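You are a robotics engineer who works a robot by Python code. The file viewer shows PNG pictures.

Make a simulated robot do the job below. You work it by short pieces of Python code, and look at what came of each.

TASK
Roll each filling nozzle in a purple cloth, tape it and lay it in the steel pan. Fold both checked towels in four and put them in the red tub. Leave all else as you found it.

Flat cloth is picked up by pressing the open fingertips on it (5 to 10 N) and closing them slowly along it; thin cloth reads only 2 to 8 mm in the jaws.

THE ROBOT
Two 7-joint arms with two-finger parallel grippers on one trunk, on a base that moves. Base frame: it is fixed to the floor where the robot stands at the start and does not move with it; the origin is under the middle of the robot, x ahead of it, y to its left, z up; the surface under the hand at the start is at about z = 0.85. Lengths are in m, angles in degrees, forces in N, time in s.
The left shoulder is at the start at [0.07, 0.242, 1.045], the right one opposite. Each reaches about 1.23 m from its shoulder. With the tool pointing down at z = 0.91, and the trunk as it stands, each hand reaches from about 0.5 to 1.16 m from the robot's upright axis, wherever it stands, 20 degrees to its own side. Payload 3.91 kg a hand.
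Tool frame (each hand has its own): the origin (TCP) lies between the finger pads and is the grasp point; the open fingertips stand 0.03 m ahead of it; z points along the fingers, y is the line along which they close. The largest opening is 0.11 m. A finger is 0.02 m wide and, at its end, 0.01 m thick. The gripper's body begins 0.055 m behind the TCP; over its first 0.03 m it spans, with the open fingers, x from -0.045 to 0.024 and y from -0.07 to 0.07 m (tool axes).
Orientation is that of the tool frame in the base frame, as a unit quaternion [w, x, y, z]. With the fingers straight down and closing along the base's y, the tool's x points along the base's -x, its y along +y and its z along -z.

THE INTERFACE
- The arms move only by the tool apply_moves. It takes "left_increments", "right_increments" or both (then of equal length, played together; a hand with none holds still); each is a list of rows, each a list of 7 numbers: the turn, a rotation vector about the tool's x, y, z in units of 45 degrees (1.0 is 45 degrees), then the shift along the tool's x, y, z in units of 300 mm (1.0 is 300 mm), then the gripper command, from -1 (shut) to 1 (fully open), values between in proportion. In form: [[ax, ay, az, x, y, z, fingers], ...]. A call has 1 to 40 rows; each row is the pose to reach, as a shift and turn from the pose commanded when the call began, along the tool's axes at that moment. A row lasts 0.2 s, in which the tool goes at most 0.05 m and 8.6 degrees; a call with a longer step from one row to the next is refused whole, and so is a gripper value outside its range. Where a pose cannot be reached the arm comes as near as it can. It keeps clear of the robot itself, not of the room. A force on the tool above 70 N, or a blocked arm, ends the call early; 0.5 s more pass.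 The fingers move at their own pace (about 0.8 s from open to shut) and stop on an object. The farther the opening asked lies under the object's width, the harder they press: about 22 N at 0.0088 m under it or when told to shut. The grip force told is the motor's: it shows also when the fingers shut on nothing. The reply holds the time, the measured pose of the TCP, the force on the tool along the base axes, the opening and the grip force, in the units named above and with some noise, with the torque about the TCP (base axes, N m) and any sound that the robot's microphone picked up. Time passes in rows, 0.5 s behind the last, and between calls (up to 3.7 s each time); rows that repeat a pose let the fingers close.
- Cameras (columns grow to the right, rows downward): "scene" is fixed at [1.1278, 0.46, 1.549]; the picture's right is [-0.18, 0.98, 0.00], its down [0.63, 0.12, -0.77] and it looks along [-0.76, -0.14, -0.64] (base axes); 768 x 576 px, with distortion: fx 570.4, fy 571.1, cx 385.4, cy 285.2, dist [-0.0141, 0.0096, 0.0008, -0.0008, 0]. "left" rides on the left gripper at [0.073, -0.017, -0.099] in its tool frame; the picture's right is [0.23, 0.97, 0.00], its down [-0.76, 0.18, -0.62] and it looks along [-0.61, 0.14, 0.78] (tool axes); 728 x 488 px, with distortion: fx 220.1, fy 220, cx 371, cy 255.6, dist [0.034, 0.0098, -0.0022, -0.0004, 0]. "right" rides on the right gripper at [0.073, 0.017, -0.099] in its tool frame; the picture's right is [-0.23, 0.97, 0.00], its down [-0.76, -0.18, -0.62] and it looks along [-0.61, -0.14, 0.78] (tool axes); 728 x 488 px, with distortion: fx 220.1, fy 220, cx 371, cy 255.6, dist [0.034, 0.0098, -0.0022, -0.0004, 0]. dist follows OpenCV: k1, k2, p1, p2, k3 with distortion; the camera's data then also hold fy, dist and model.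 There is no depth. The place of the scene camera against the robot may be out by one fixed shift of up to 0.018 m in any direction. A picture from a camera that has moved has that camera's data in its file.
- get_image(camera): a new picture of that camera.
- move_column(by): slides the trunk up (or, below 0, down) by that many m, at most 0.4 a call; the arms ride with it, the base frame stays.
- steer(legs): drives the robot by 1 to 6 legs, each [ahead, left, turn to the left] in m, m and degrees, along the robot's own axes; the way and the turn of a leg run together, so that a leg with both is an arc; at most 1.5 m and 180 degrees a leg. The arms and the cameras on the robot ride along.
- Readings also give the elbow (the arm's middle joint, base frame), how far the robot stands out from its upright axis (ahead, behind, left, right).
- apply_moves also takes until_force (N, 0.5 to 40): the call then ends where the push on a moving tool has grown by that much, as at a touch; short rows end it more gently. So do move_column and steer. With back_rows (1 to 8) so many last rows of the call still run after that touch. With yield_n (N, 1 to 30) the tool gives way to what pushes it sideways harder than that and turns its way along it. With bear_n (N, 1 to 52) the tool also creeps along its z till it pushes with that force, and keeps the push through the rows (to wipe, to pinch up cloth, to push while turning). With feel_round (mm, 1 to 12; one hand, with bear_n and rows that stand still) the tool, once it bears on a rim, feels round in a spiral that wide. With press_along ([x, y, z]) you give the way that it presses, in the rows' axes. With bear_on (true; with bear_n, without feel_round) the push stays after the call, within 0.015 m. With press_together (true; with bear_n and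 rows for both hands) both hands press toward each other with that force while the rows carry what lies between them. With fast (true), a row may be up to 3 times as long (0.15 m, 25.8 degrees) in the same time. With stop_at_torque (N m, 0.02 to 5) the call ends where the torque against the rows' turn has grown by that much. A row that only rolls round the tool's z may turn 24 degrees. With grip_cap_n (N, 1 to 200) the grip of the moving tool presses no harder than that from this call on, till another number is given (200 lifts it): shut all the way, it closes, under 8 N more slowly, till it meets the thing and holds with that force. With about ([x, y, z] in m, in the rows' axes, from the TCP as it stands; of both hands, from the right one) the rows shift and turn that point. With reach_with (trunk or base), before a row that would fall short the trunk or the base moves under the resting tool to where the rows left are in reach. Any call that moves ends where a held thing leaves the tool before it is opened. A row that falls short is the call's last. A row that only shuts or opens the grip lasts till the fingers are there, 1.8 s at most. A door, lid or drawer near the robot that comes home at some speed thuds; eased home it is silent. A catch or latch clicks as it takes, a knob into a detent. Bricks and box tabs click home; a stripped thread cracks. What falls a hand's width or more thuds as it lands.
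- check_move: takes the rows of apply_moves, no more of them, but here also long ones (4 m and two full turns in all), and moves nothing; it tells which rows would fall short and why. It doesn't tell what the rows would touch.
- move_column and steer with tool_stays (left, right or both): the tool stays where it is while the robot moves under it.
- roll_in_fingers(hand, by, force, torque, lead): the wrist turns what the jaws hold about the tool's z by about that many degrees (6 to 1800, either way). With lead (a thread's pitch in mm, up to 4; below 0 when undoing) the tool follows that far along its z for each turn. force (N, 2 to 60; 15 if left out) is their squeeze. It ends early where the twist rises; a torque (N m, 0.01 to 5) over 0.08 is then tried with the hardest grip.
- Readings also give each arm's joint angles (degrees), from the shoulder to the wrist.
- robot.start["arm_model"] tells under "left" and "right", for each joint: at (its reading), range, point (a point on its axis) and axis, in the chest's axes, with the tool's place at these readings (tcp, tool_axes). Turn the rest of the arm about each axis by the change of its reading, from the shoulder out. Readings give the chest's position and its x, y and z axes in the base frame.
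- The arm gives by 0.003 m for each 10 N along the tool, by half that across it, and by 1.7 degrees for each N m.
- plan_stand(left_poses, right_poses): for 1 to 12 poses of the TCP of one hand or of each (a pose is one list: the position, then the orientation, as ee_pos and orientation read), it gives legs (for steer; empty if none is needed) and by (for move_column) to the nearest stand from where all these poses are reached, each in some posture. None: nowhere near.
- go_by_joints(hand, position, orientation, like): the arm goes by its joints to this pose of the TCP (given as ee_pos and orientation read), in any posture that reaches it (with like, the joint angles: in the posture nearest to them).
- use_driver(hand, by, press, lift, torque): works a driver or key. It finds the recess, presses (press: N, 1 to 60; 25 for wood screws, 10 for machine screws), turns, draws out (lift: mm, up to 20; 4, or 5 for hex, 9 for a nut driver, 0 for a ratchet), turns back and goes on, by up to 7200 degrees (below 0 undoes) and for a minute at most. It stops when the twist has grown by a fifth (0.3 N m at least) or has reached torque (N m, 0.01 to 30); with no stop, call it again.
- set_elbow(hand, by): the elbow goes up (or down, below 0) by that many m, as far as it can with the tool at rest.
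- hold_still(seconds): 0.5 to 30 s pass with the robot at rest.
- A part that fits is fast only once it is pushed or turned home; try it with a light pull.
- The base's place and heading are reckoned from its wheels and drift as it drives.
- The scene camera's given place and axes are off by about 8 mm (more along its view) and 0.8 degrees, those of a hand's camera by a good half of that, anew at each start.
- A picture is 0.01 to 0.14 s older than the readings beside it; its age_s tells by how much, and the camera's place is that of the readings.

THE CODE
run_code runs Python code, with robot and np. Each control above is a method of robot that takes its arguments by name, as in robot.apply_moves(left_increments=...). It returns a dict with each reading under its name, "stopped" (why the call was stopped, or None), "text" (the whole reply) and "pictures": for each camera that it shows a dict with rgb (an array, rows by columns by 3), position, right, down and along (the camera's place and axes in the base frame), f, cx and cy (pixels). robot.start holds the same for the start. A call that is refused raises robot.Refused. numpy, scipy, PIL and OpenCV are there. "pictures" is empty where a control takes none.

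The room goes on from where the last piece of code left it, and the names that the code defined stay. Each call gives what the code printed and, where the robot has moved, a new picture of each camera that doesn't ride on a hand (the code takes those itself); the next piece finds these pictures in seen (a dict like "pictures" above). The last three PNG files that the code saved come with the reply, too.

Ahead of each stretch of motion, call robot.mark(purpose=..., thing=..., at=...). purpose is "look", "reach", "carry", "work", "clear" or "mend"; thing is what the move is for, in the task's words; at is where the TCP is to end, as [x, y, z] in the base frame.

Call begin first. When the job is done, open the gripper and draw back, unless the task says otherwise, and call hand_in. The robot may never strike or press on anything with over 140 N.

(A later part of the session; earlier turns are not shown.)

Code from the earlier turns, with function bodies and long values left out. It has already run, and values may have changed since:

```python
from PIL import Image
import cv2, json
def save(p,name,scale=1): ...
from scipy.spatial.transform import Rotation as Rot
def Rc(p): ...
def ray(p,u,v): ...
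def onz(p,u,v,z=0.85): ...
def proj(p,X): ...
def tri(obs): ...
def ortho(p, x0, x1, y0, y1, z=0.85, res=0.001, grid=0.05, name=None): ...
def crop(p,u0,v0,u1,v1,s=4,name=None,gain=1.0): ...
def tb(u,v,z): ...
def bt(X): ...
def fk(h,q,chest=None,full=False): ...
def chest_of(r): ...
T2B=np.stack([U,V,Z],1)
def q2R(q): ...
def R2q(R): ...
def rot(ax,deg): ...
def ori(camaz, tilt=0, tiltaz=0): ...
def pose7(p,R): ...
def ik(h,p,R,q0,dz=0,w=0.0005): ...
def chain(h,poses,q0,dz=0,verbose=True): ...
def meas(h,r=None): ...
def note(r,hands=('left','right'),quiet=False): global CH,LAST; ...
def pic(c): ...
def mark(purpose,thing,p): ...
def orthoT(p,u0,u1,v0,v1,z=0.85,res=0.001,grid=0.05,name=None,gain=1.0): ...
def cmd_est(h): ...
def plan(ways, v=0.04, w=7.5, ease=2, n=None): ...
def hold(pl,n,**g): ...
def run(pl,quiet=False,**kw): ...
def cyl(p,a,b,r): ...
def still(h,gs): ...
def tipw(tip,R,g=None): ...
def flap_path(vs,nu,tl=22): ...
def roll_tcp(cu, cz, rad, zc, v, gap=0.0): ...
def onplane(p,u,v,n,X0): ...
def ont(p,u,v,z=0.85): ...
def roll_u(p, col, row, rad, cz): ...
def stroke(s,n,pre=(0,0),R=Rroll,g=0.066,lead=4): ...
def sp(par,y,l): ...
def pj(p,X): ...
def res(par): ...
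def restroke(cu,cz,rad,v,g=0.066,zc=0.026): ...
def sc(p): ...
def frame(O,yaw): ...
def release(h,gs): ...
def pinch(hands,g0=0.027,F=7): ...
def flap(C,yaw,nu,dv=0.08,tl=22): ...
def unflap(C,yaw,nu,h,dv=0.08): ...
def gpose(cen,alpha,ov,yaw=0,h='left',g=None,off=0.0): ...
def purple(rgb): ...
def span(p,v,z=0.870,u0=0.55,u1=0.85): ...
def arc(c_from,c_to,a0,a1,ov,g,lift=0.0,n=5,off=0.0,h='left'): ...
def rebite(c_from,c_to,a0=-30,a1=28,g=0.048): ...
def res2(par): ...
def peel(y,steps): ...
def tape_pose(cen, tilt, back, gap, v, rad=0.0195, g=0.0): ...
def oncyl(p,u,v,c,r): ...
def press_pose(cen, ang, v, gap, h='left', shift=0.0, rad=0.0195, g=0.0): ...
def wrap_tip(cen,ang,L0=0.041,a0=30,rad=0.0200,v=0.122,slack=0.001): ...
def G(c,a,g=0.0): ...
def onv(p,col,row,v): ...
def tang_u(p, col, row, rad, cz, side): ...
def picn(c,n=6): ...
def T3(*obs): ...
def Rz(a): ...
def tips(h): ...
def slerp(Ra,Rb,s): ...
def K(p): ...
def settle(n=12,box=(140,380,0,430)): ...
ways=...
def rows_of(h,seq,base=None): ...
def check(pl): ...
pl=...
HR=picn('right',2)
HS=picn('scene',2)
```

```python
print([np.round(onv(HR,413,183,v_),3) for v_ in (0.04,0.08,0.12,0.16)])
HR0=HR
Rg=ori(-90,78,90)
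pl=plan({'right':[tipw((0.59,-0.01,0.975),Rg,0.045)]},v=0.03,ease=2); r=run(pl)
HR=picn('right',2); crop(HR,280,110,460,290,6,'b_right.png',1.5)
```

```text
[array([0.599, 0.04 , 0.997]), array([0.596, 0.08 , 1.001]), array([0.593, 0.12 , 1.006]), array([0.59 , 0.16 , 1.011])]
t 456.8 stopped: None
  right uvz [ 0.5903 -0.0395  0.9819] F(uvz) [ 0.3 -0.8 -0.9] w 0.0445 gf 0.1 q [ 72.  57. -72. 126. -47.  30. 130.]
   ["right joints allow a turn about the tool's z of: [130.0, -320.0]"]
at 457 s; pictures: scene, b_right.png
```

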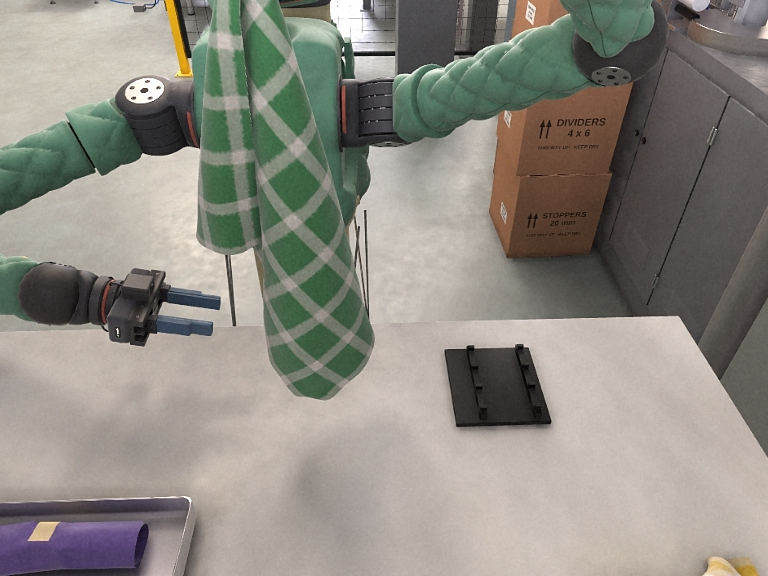

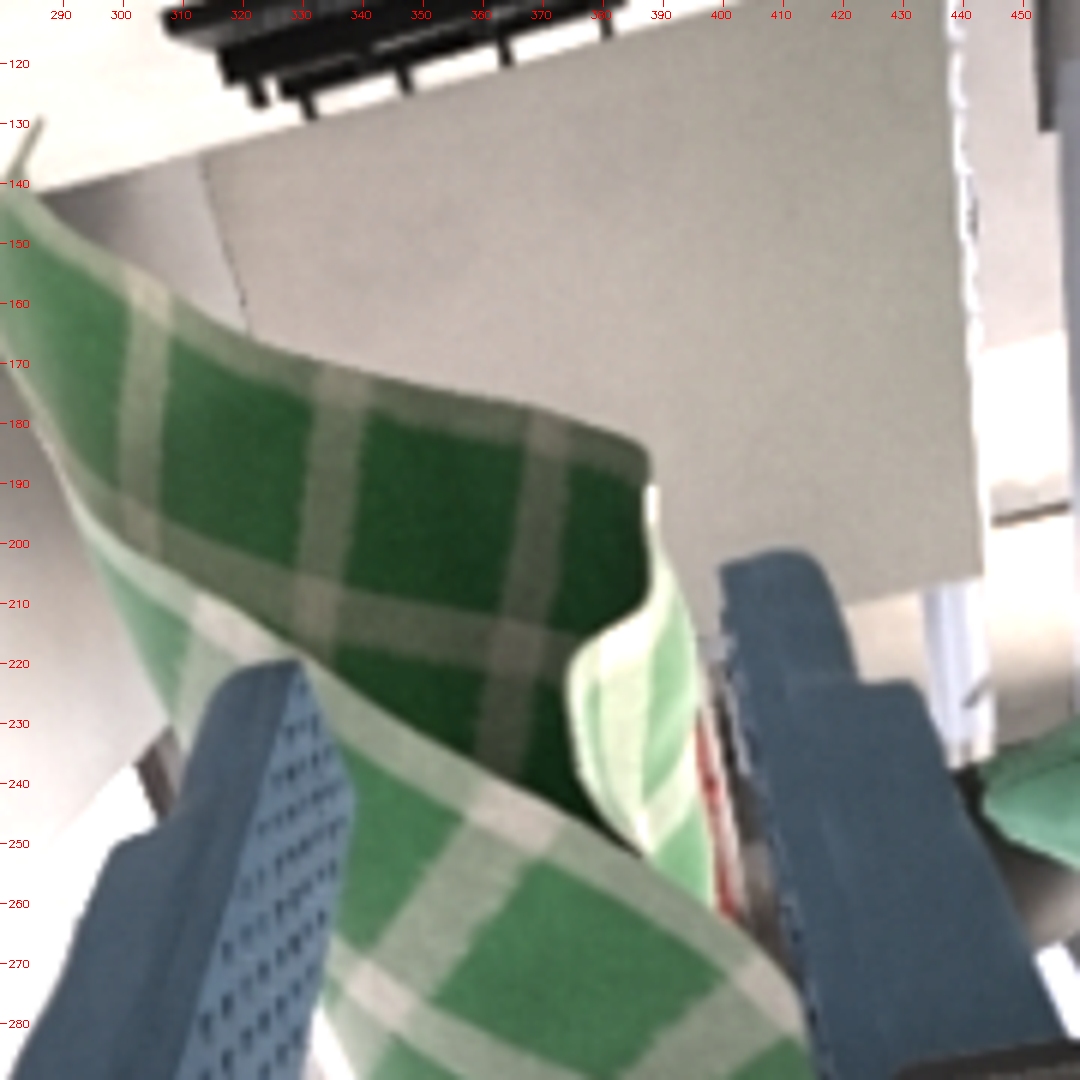

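```python
HS=picn('scene',3); HR=picn('right',4)
for nm,o in dict(end=(407.5,184,374.5,220),cross=(415.5,184,382.5,218),kink=(420.5,177.5,387,210),fold=(423.5,163,388,185),c2=(409.5,161,370.5,180),c3=(383,155,337,174),up=(419,209,387.5,250)).items():
    print(nm,T3((HR0,o[0],o[1]),(HR,o[2],o[3])))
print('scene tip',T3((sc(HS),260.5,299),(HR,376,219)))
crop(HR,360,175,410,265,12,'b_right.png',1.15); crop(HS,240,260,290,320,12,'b_scene.png',1.3)
```

```text
end (array([0.6011, 0.1029, 1.0053]), [0.0022, 0.0022])
cross (array([0.5901, 0.1059, 1.0068]), [0.0004, 0.0004])
kink (array([0.5825, 0.1029, 0.998 ]), [0.0002, 0.0002])
fold (array([0.5747, 0.1319, 0.9778]), [0.0031, 0.0031])
c2 (array([0.5955, 0.1449, 0.97  ]), [0.0039, 0.0039])
c3 (array([0.6365, 0.1445, 0.9533]), [0.0028, 0.0028])
up (array([0.5905, 0.0902, 1.0428]), [0.0002, 0.0002])
scene tip (array([0.5886, 0.0566, 0.9981]), [0.0075, 0.0075])
at 457 s; pictures: b_right.png, b_scene.png
```

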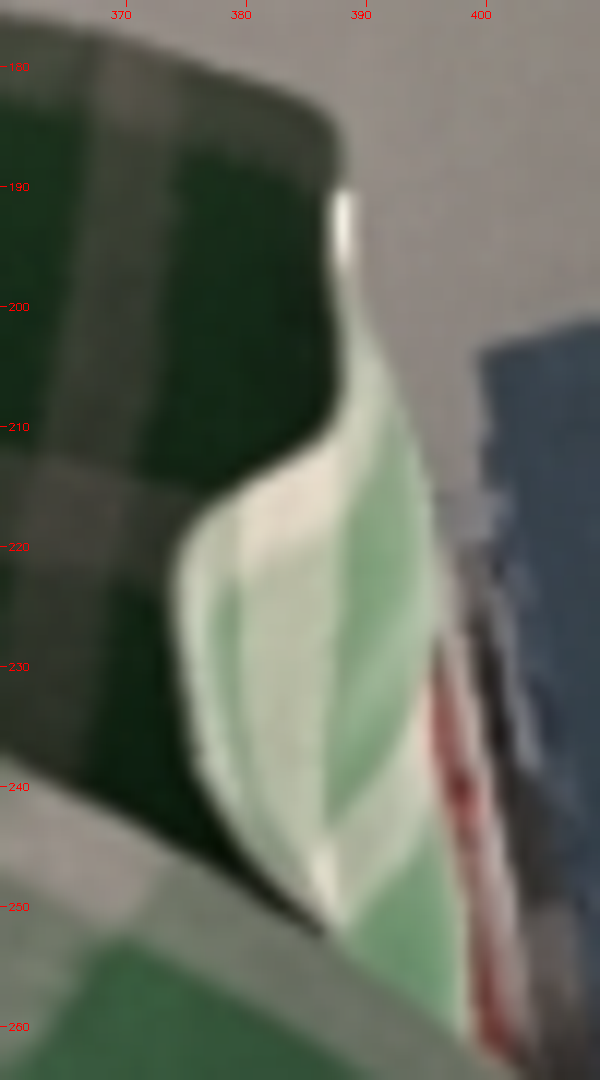

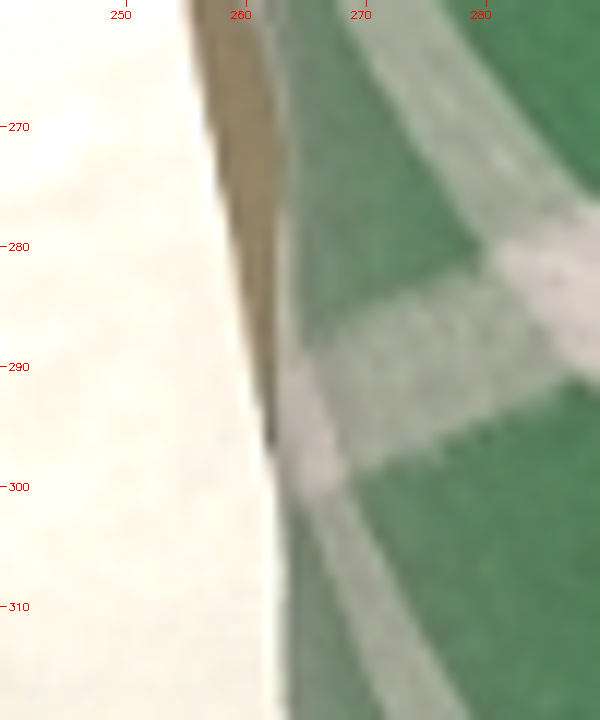

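```python
HR1=HR
pl=plan({'right':[tipw((0.603,0.05,0.995),Rg,0.056)]},v=0.02,ease=1); r=run(pl)
HR=picn('right',4); crop(HR,300,140,460,300,6,'b_right.png',1.3); HS=pic('scene')
```

```text
t 458.3 stopped: None
  right uvz [0.6027 0.0215 1.0005] F(uvz) [ 0.3 -0.5 -0.8] w 0.0543 gf 0.0 q [ 78.  51. -77. 124. -52.  26. 137.]
   ["right joints allow a turn about the tool's z of: [140.0, -320.0]"]
at 458 s; pictures: scene, b_right.png
```

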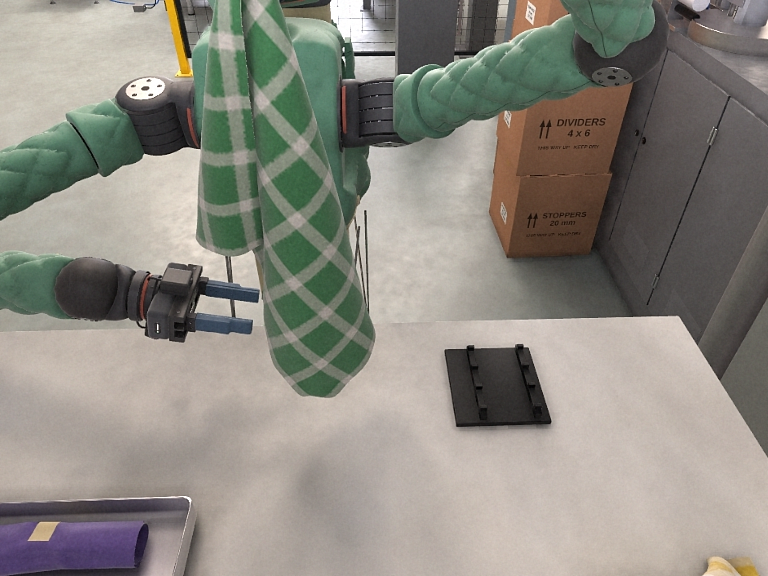

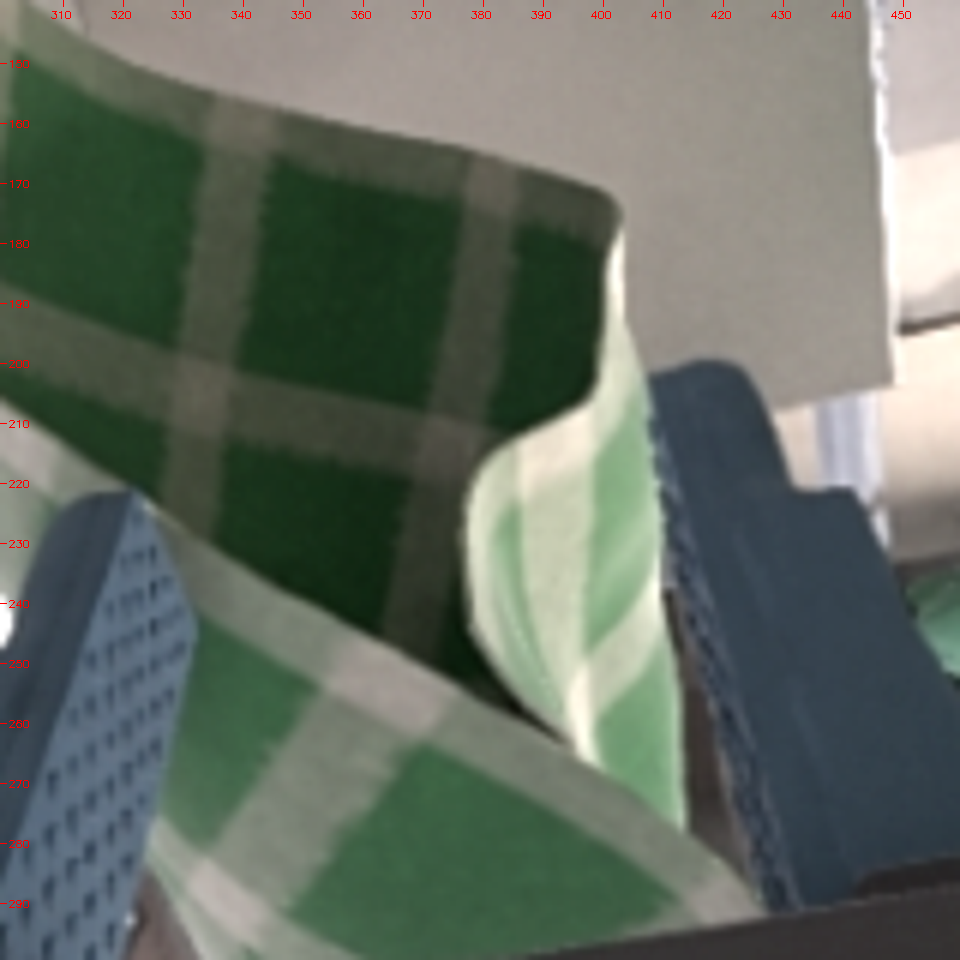

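```python
print(tips('left'), tips('right'))
PR=pic('right'); PS=pic('scene'); PL=pic('left')
save(PR,'r.png',2); save(PS,'s.png',2); save(PL,'l.png',2)
```

```text
[0.6392 0.1005 1.4501] [0.6026 0.0509 0.9944]
at 458 s; pictures: r.png, s.png, l.png
```

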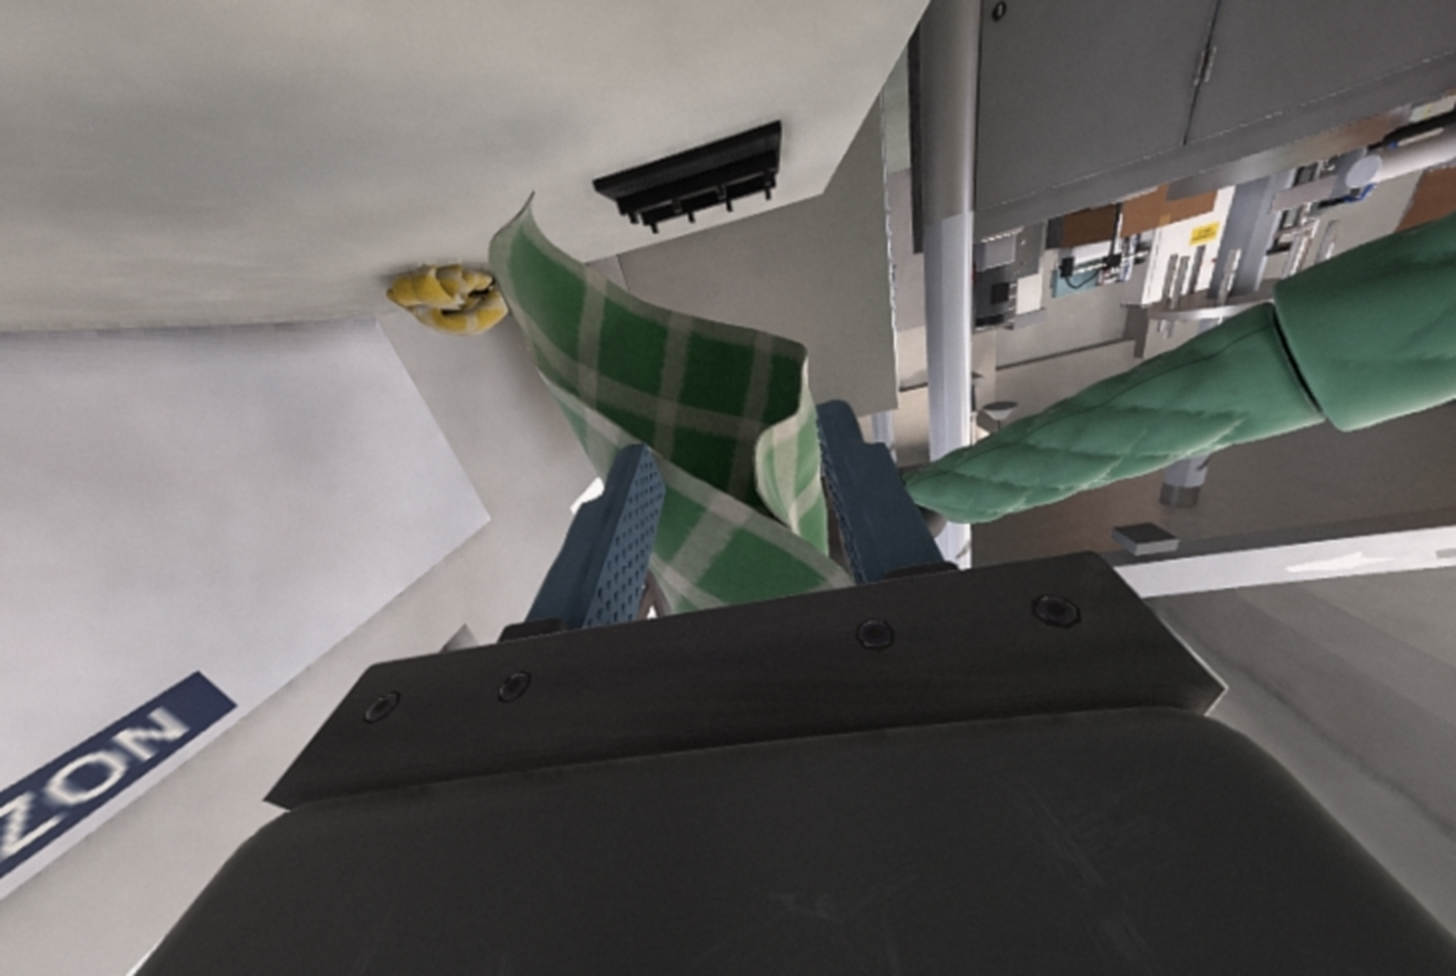

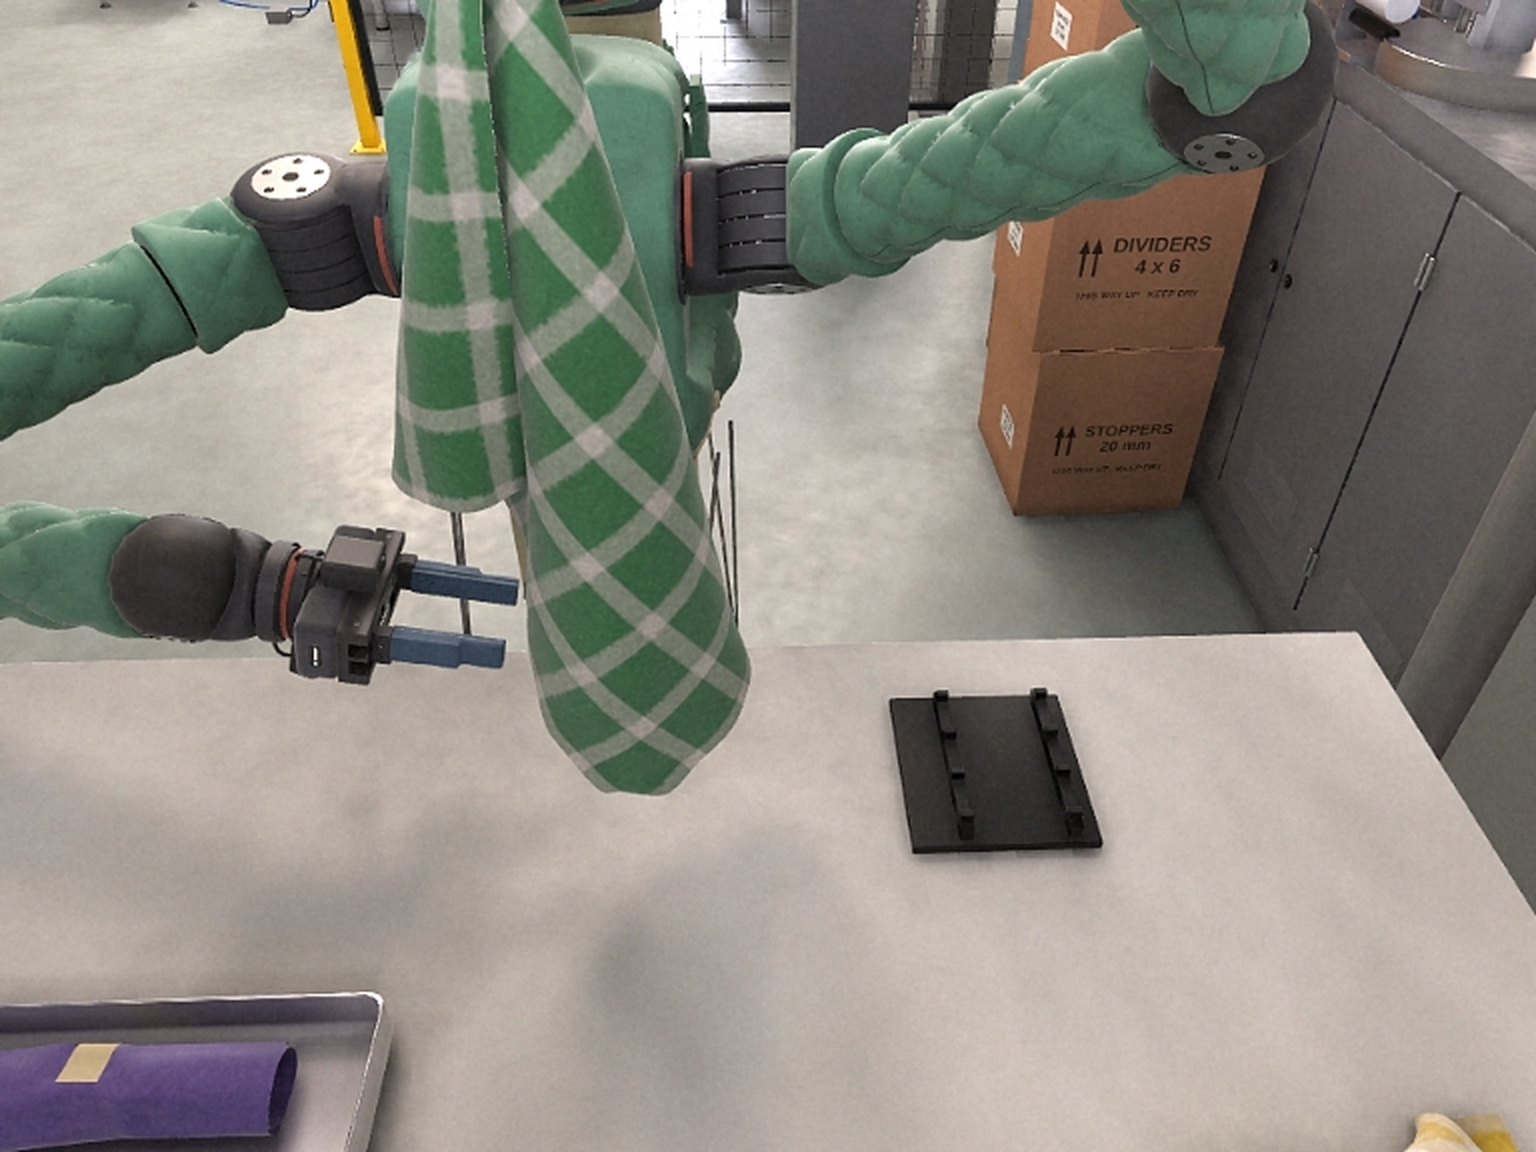

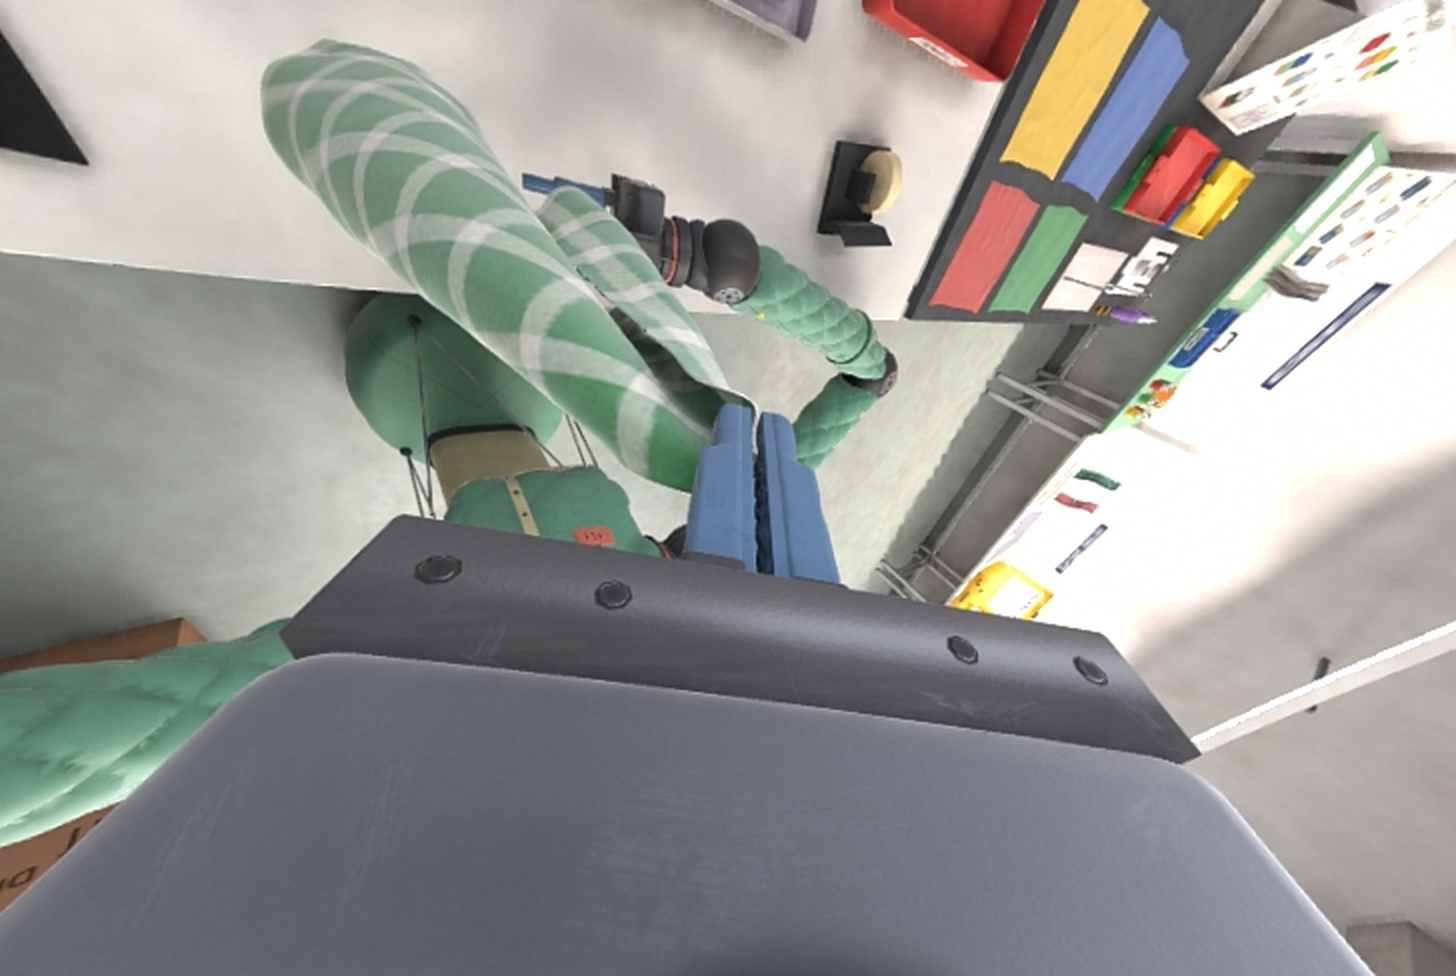

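```python
f0={'end':(377.5,222),'cross':(392,216),'kink':(399,206),'fold':(403,174),'c2':(381,170),'c3':(339,161),'up':(396,256)}
f1={'end':(374.5,220),'cross':(382.5,218),'kink':(387,210),'fold':(388,185),'c2':(370.5,180),'c3':(337,174),'up':(387.5,250)}
for k in f0:
    print(k,T3((HR,*f0[k]),(HR1,*f1[k])))
print(bt(HR['position']),bt(HR1['position']))
PR=picn('right',8)
crop(PR,330,150,450,300,8,'r.png',1.3)
crop(HR1,330,150,450,300,8,'r1.png',1.3)
PS=picn('scene',6); crop(PS,200,200,320,350,8,'s.png',1.1)
```

```text
end (array([0.6049, 0.1404, 1.0197]), [0.0023, 0.0023])
cross (array([0.5894, 0.0998, 1.0055]), [0.0002, 0.0002])
kink (array([0.5822, 0.0923, 0.9956]), [0.0006, 0.0006])
fold (array([0.5757, 0.0945, 0.971 ]), [0.0018, 0.0018])
c2 (array([0.5928, 0.1021, 0.9641]), [0.0031, 0.0031])
c3 (array([0.6343, 0.1439, 0.9525]), [0.0037, 0.0037])
up (array([0.5941, 0.1403, 1.0662]), [0.0, 0.0])
[ 0.5864 -0.09    0.9478] [ 0.5739 -0.1512  0.9293]
at 458 s; pictures: r.png, r1.png, s.png
```

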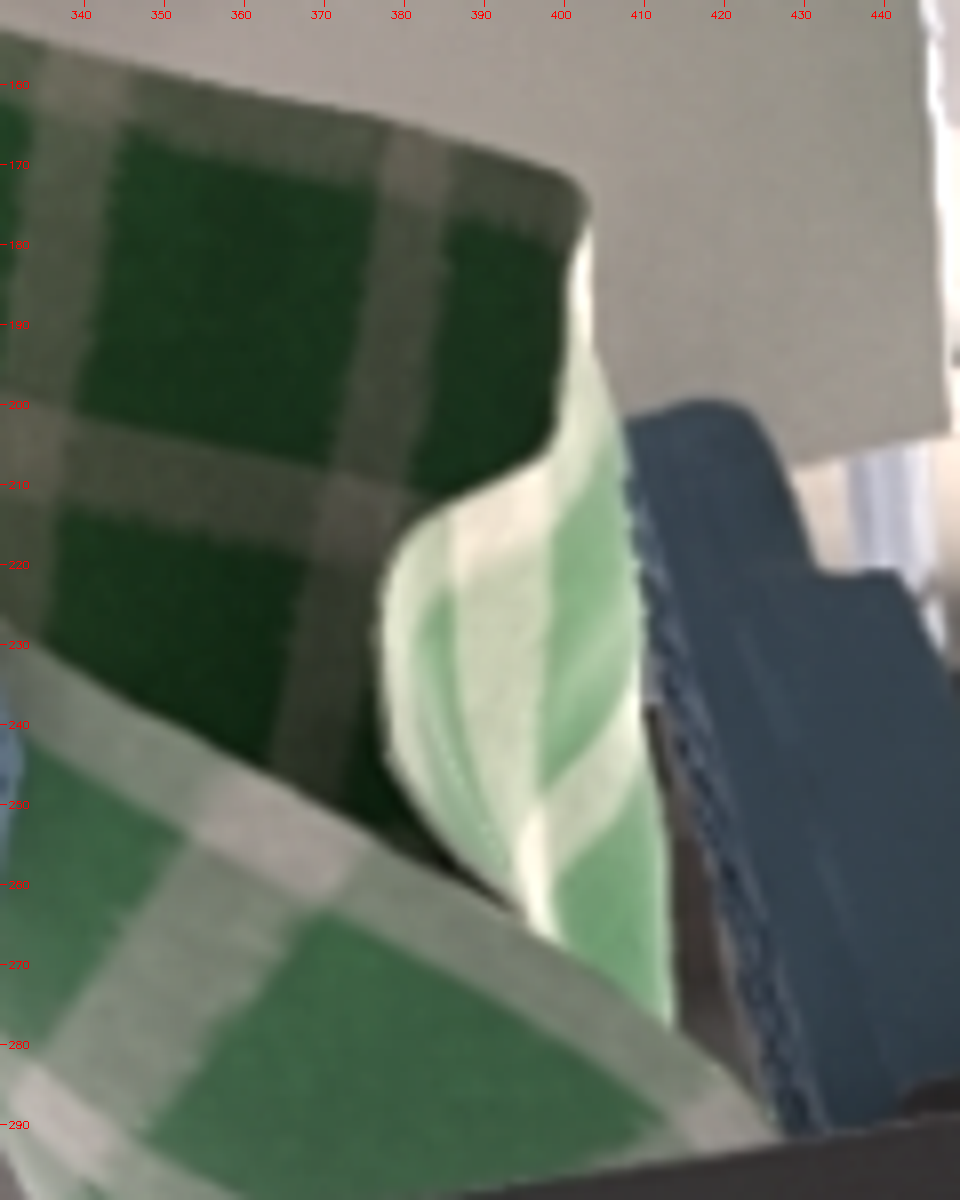

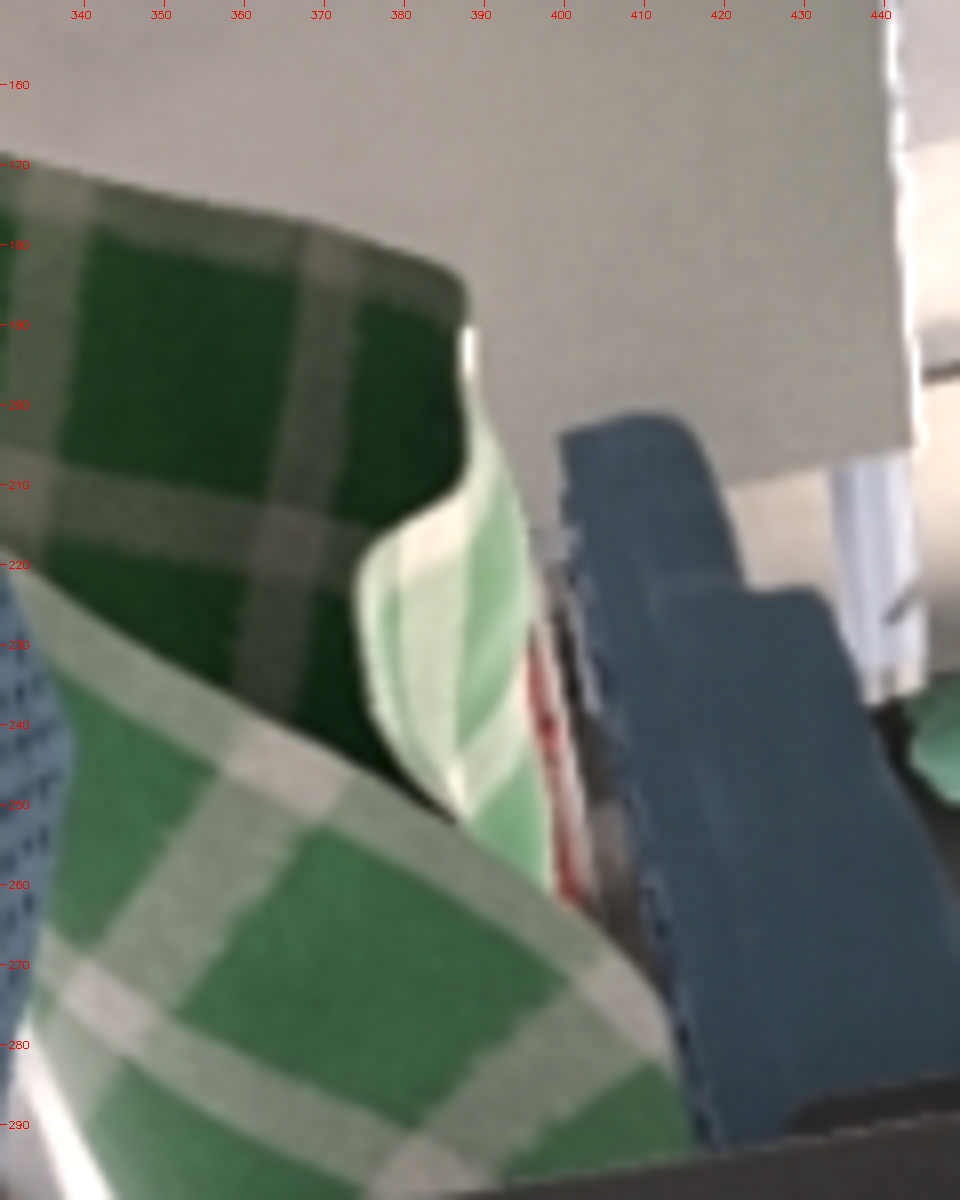

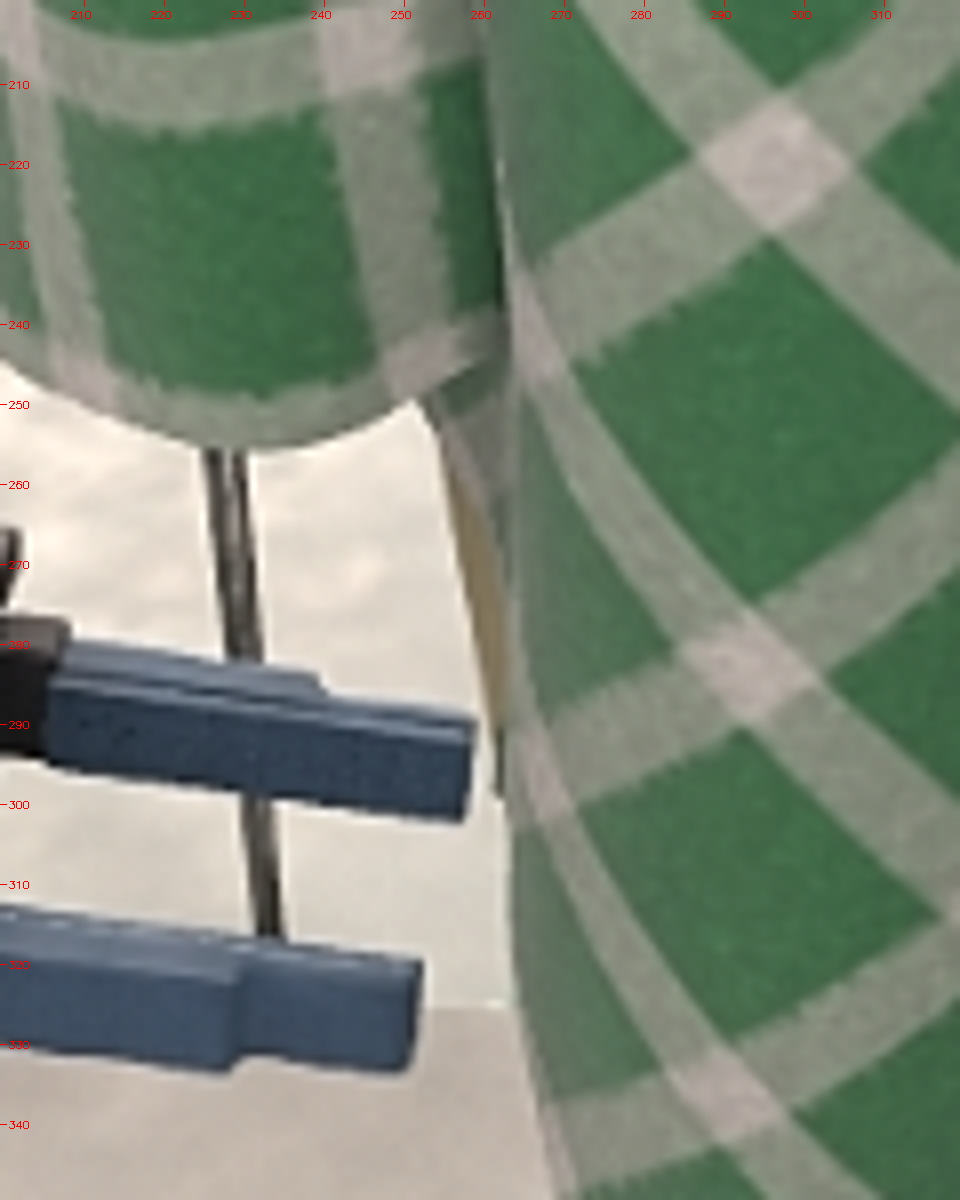

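```python
HR2=PR
mark('reach','green checked towel, second corner',tb(0.588,0.09,1.012))
pl=plan({'right':[tipw((0.587,0.060,1.004),Rg,0.054)]},v=0.015,ease=1)
r=run(pl)
HR3=picn('right',8); print(tips('right'),bt(HR3['position']))
crop(HR3,300,130,440,290,7,'r.png',1.3)
```

```text
t 459.2 stopped: None
  right uvz [0.5876 0.0306 1.0105] F(uvz) [ 0.4 -0.6 -0.8] w 0.0543 gf 0.1 q [ 81.  50. -79. 126. -54.  24. 141.]
   ["right joints allow a turn about the tool's z of: [140.0, -330.0]"]
[0.5876 0.0599 1.0041] [ 0.5709 -0.0814  0.9587]
at 459 s; pictures: scene, r.png
```

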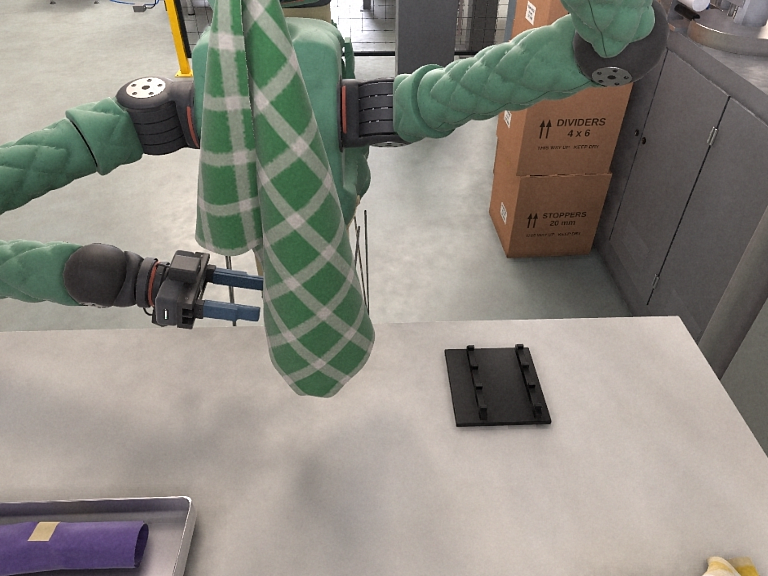

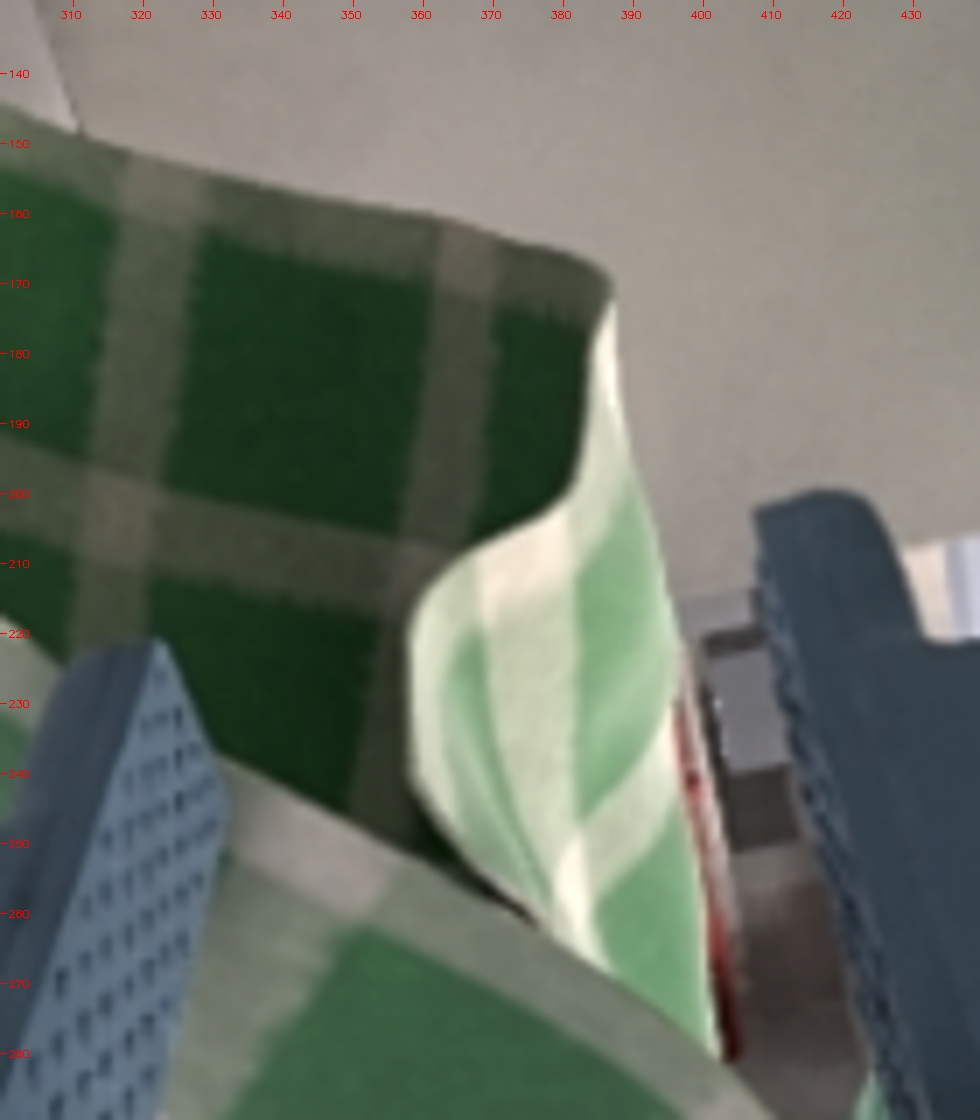

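```python
f3={'end':(358,221),'cross':(374.5,210),'kink':(381.5,199.5),'fold':(386.5,171),'c2':(366,166),'c3':(323,157),'up':(381,255)}
f0['cross']=(392.3,214.5)
for k in f0:
    print(k,T3((HR,*f0[k]),(HR3,*f3[k])),T3((HR,*f0[k]),(HR1,*f1[k]),(HR3,*f3[k])))
print(T3((HR,378.5,244),(HR3,358.5,242)))
print('edge in front',T3((HR,364,253),(HR3,344,251)))
crop(HR3,345,185,405,275,16,'r.png',1.2)
crop(HR2,362,188,422,278,16,'r2.png',1.2)
```

```text
end (array([0.6039, 0.105 , 1.0111]), [0.001, 0.001]) (array([0.6006, 0.0897, 1.0052]), [0.0016, 0.0034, 0.0025])
cross (array([0.5889, 0.1137, 1.0082]), [0.0004, 0.0004]) (array([0.589 , 0.1071, 1.0067]), [0.0002, 0.0011, 0.001])
kink (array([0.5812, 0.1112, 1.0004]), [0.001, 0.001]) (array([0.5817, 0.1076, 0.9994]), [0.0009, 0.0011, 0.0014])
fold (array([0.5717, 0.1547, 0.9817]), [0.0009, 0.0009]) (array([0.5736, 0.1436, 0.9794]), [0.0016, 0.0038, 0.0025])
c2 (array([0.5937, 0.1864, 0.9753]), [0.0001, 0.0001]) (array([0.5959, 0.1825, 0.9739]), [0.0025, 0.0053, 0.0028])
c3 (array([0.6415, 0.199 , 0.9558]), [0.0, 0.0]) (array([0.6471, 0.2125, 0.9559]), [0.003, 0.0051, 0.0021])
up (array([0.5936, 0.125 , 1.0584]), [0.0001, 0.0001]) (array([0.5936, 0.1274, 1.0598]), [0.0002, 0.0005, 0.0003])
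(array([0.6055, 0.0885, 1.0249]), [0.0002, 0.0002])
edge in front (array([0.6202, 0.0894, 1.0311]), [0.0001, 0.0001])
at 459 s; pictures: r.png, r2.png
```

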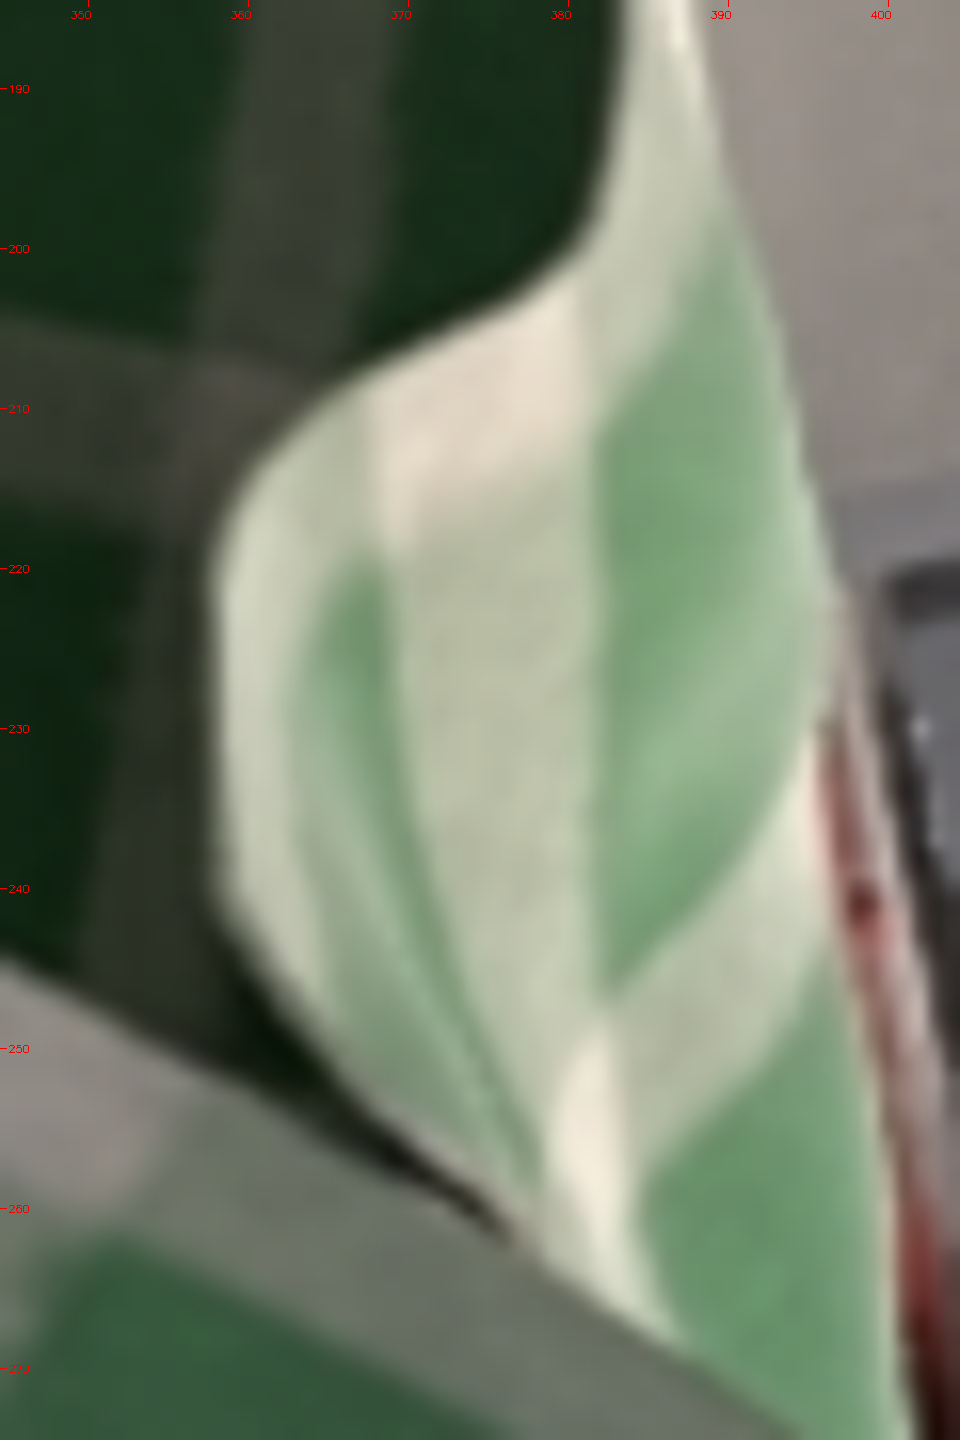

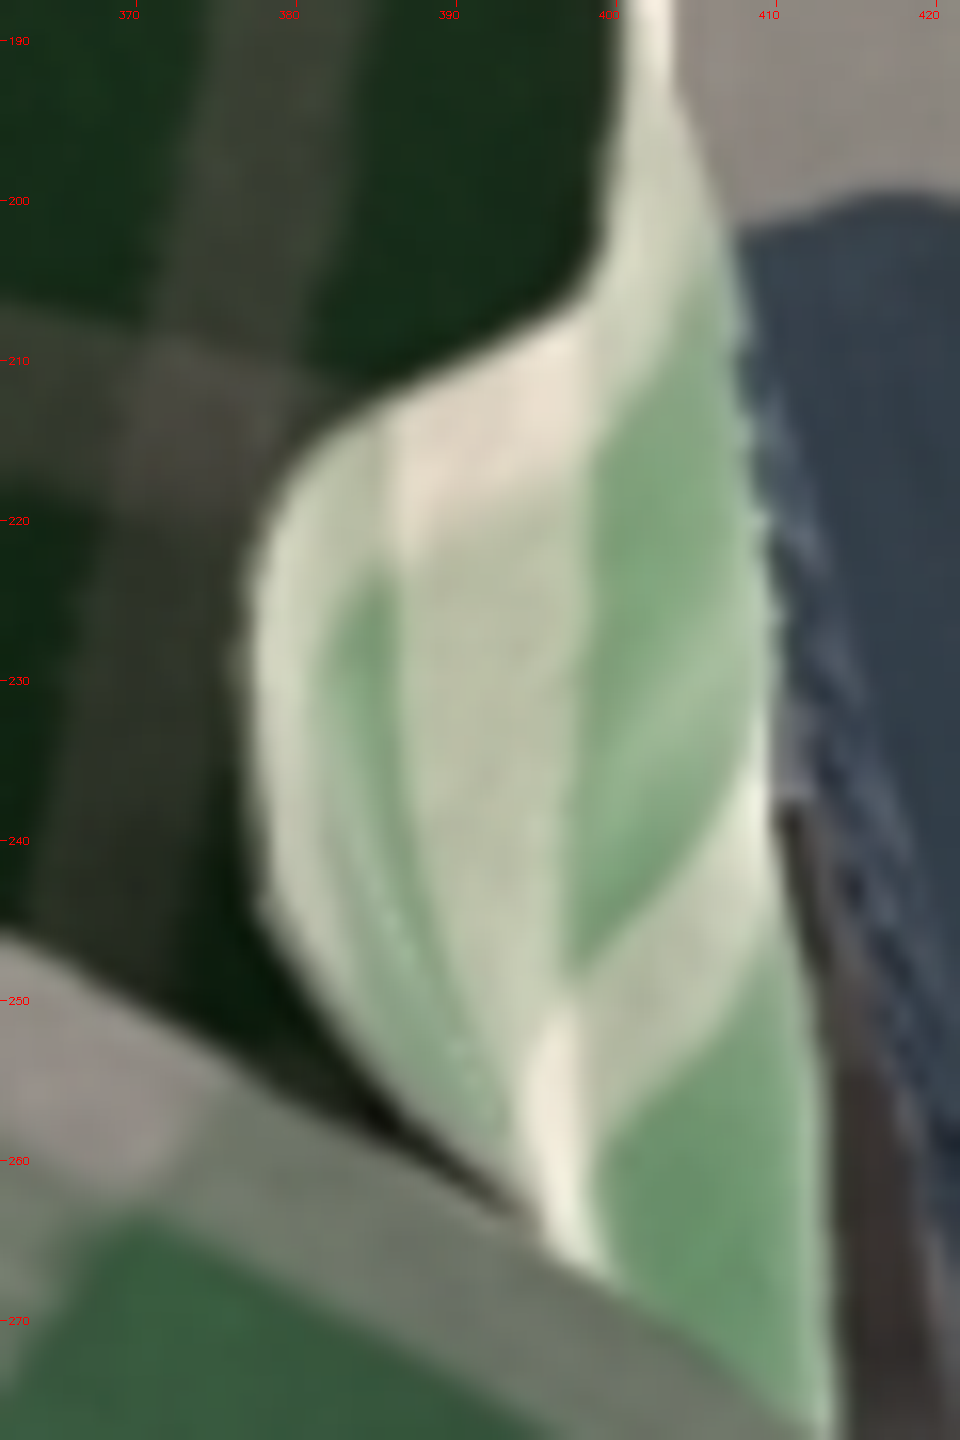

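```python
def match(pa,pb,a,b0,hw=7,sr=4,S=8):
    A=cv2.resize(pa['rgb'].astype(np.float32),None,fx=S,fy=S,interpolation=cv2.INTER_CUBIC); B=cv2.resize(pb['rgb'].astype(np.float32),None,fx=S,fy=S,interpolation=cv2.INTER_CUBIC)
    ca=((a[0]+.5)*S-.5,(a[1]+.5)*S-.5); cb=((b0[0]+.5)*S-.5,(b0[1]+.5)*S-.5)
    t=cv2.getRectSubPix(A,(2*hw*S+1,2*hw*S+1),ca) if False else A[int(round(ca[1]))-hw*S:int(round(ca[1]))+hw*S+1,int(round(ca[0]))-hw*S:int(round(ca[0]))+hw*S+1]
    w=B[int(round(cb[1]))-(hw+sr)*S:int(round(cb[1]))+(hw+sr)*S+1,int(round(cb[0]))-(hw+sr)*S:int(round(cb[0]))+(hw+sr)*S+1]
    m=cv2.matchTemplate(w,t,cv2.TM_CCOEFF_NORMED); _,mx,_,l=cv2.minMaxLoc(m)
    return (b0[0]+(l[0]-sr*S)/S,b0[1]+(l[1]-sr*S)/S),round(mx,3)
for nm,a,b,hw in [('tip',(378.5,243),(358.5,241),5),('bend',(380,218),(361,214),5),('cross',(392,215),(374.5,210),8),('kink',(398,208),(381,201),5),('up',(396,253),(381,252),6),('front1',(364,253),(344,251),10),('front1r',(370,257),(351,257),6),('front2',(414,289),(403,287),4),('c2',(381,170),(366,166),9),('c3',(339,161),(323,157),9)]:
    bb,mx=match(HR2,HR3,a,b,hw); print(nm,bb,mx,T3((HR2,*a),(HR3,*bb)))
PS=picn('scene',6)
im=crop(PS,200,150,380,410,5)
crop(HR3,240,80,470,310,5,'r.png',1.2); Image.fromarray(im).save('s.png')
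for X in [(0.605,0.089,1.025),(0.62,0.089,1.031),(0.585,0.07,1.06)]: print(pj(sc(PS),X))
```

```text
tip (359.125, 239.25) 0.995 (array([0.6052, 0.091 , 1.0243]), [0.0006, 0.0006])
bend (360.875, 214.25) 0.995 (array([0.6006, 0.1067, 1.0072]), [0.0001, 0.0001])
cross (374.5, 210.0) 0.994 (array([0.5892, 0.1145, 1.0086]), [0.0007, 0.0007])
kink (380.625, 202.75) 0.991 (array([0.5825, 0.1168, 1.0039]), [0.0006, 0.0006])
up (381.25, 252.0) 0.967 (array([0.5931, 0.1302, 1.0575]), [0.0001, 0.0001])
front1 (346.25, 251.375) 0.982 (array([0.6241, 0.1097, 1.0406]), [0.0001, 0.0001])
front1r (351.0, 254.75) 0.991 (array([0.6162, 0.0927, 1.0376]), [0.0004, 0.0004])
front2 (399.0, 289.25) 0.982 (array([0.5811, 0.0977, 1.0855]), [0.0, 0.0])
c2 (365.625, 166.25) 0.997 (array([0.5937, 0.1817, 0.975 ]), [0.0003, 0.0003])
c3 (321.875, 157.25) 0.997 (array([0.6387, 0.1833, 0.9557]), [0.0003, 0.0003])
[[280.509  297.0408]]
[[278.7859 300.9183]]
[[265.3895 268.7731]]
at 459 s; pictures: r.png, s.png
```

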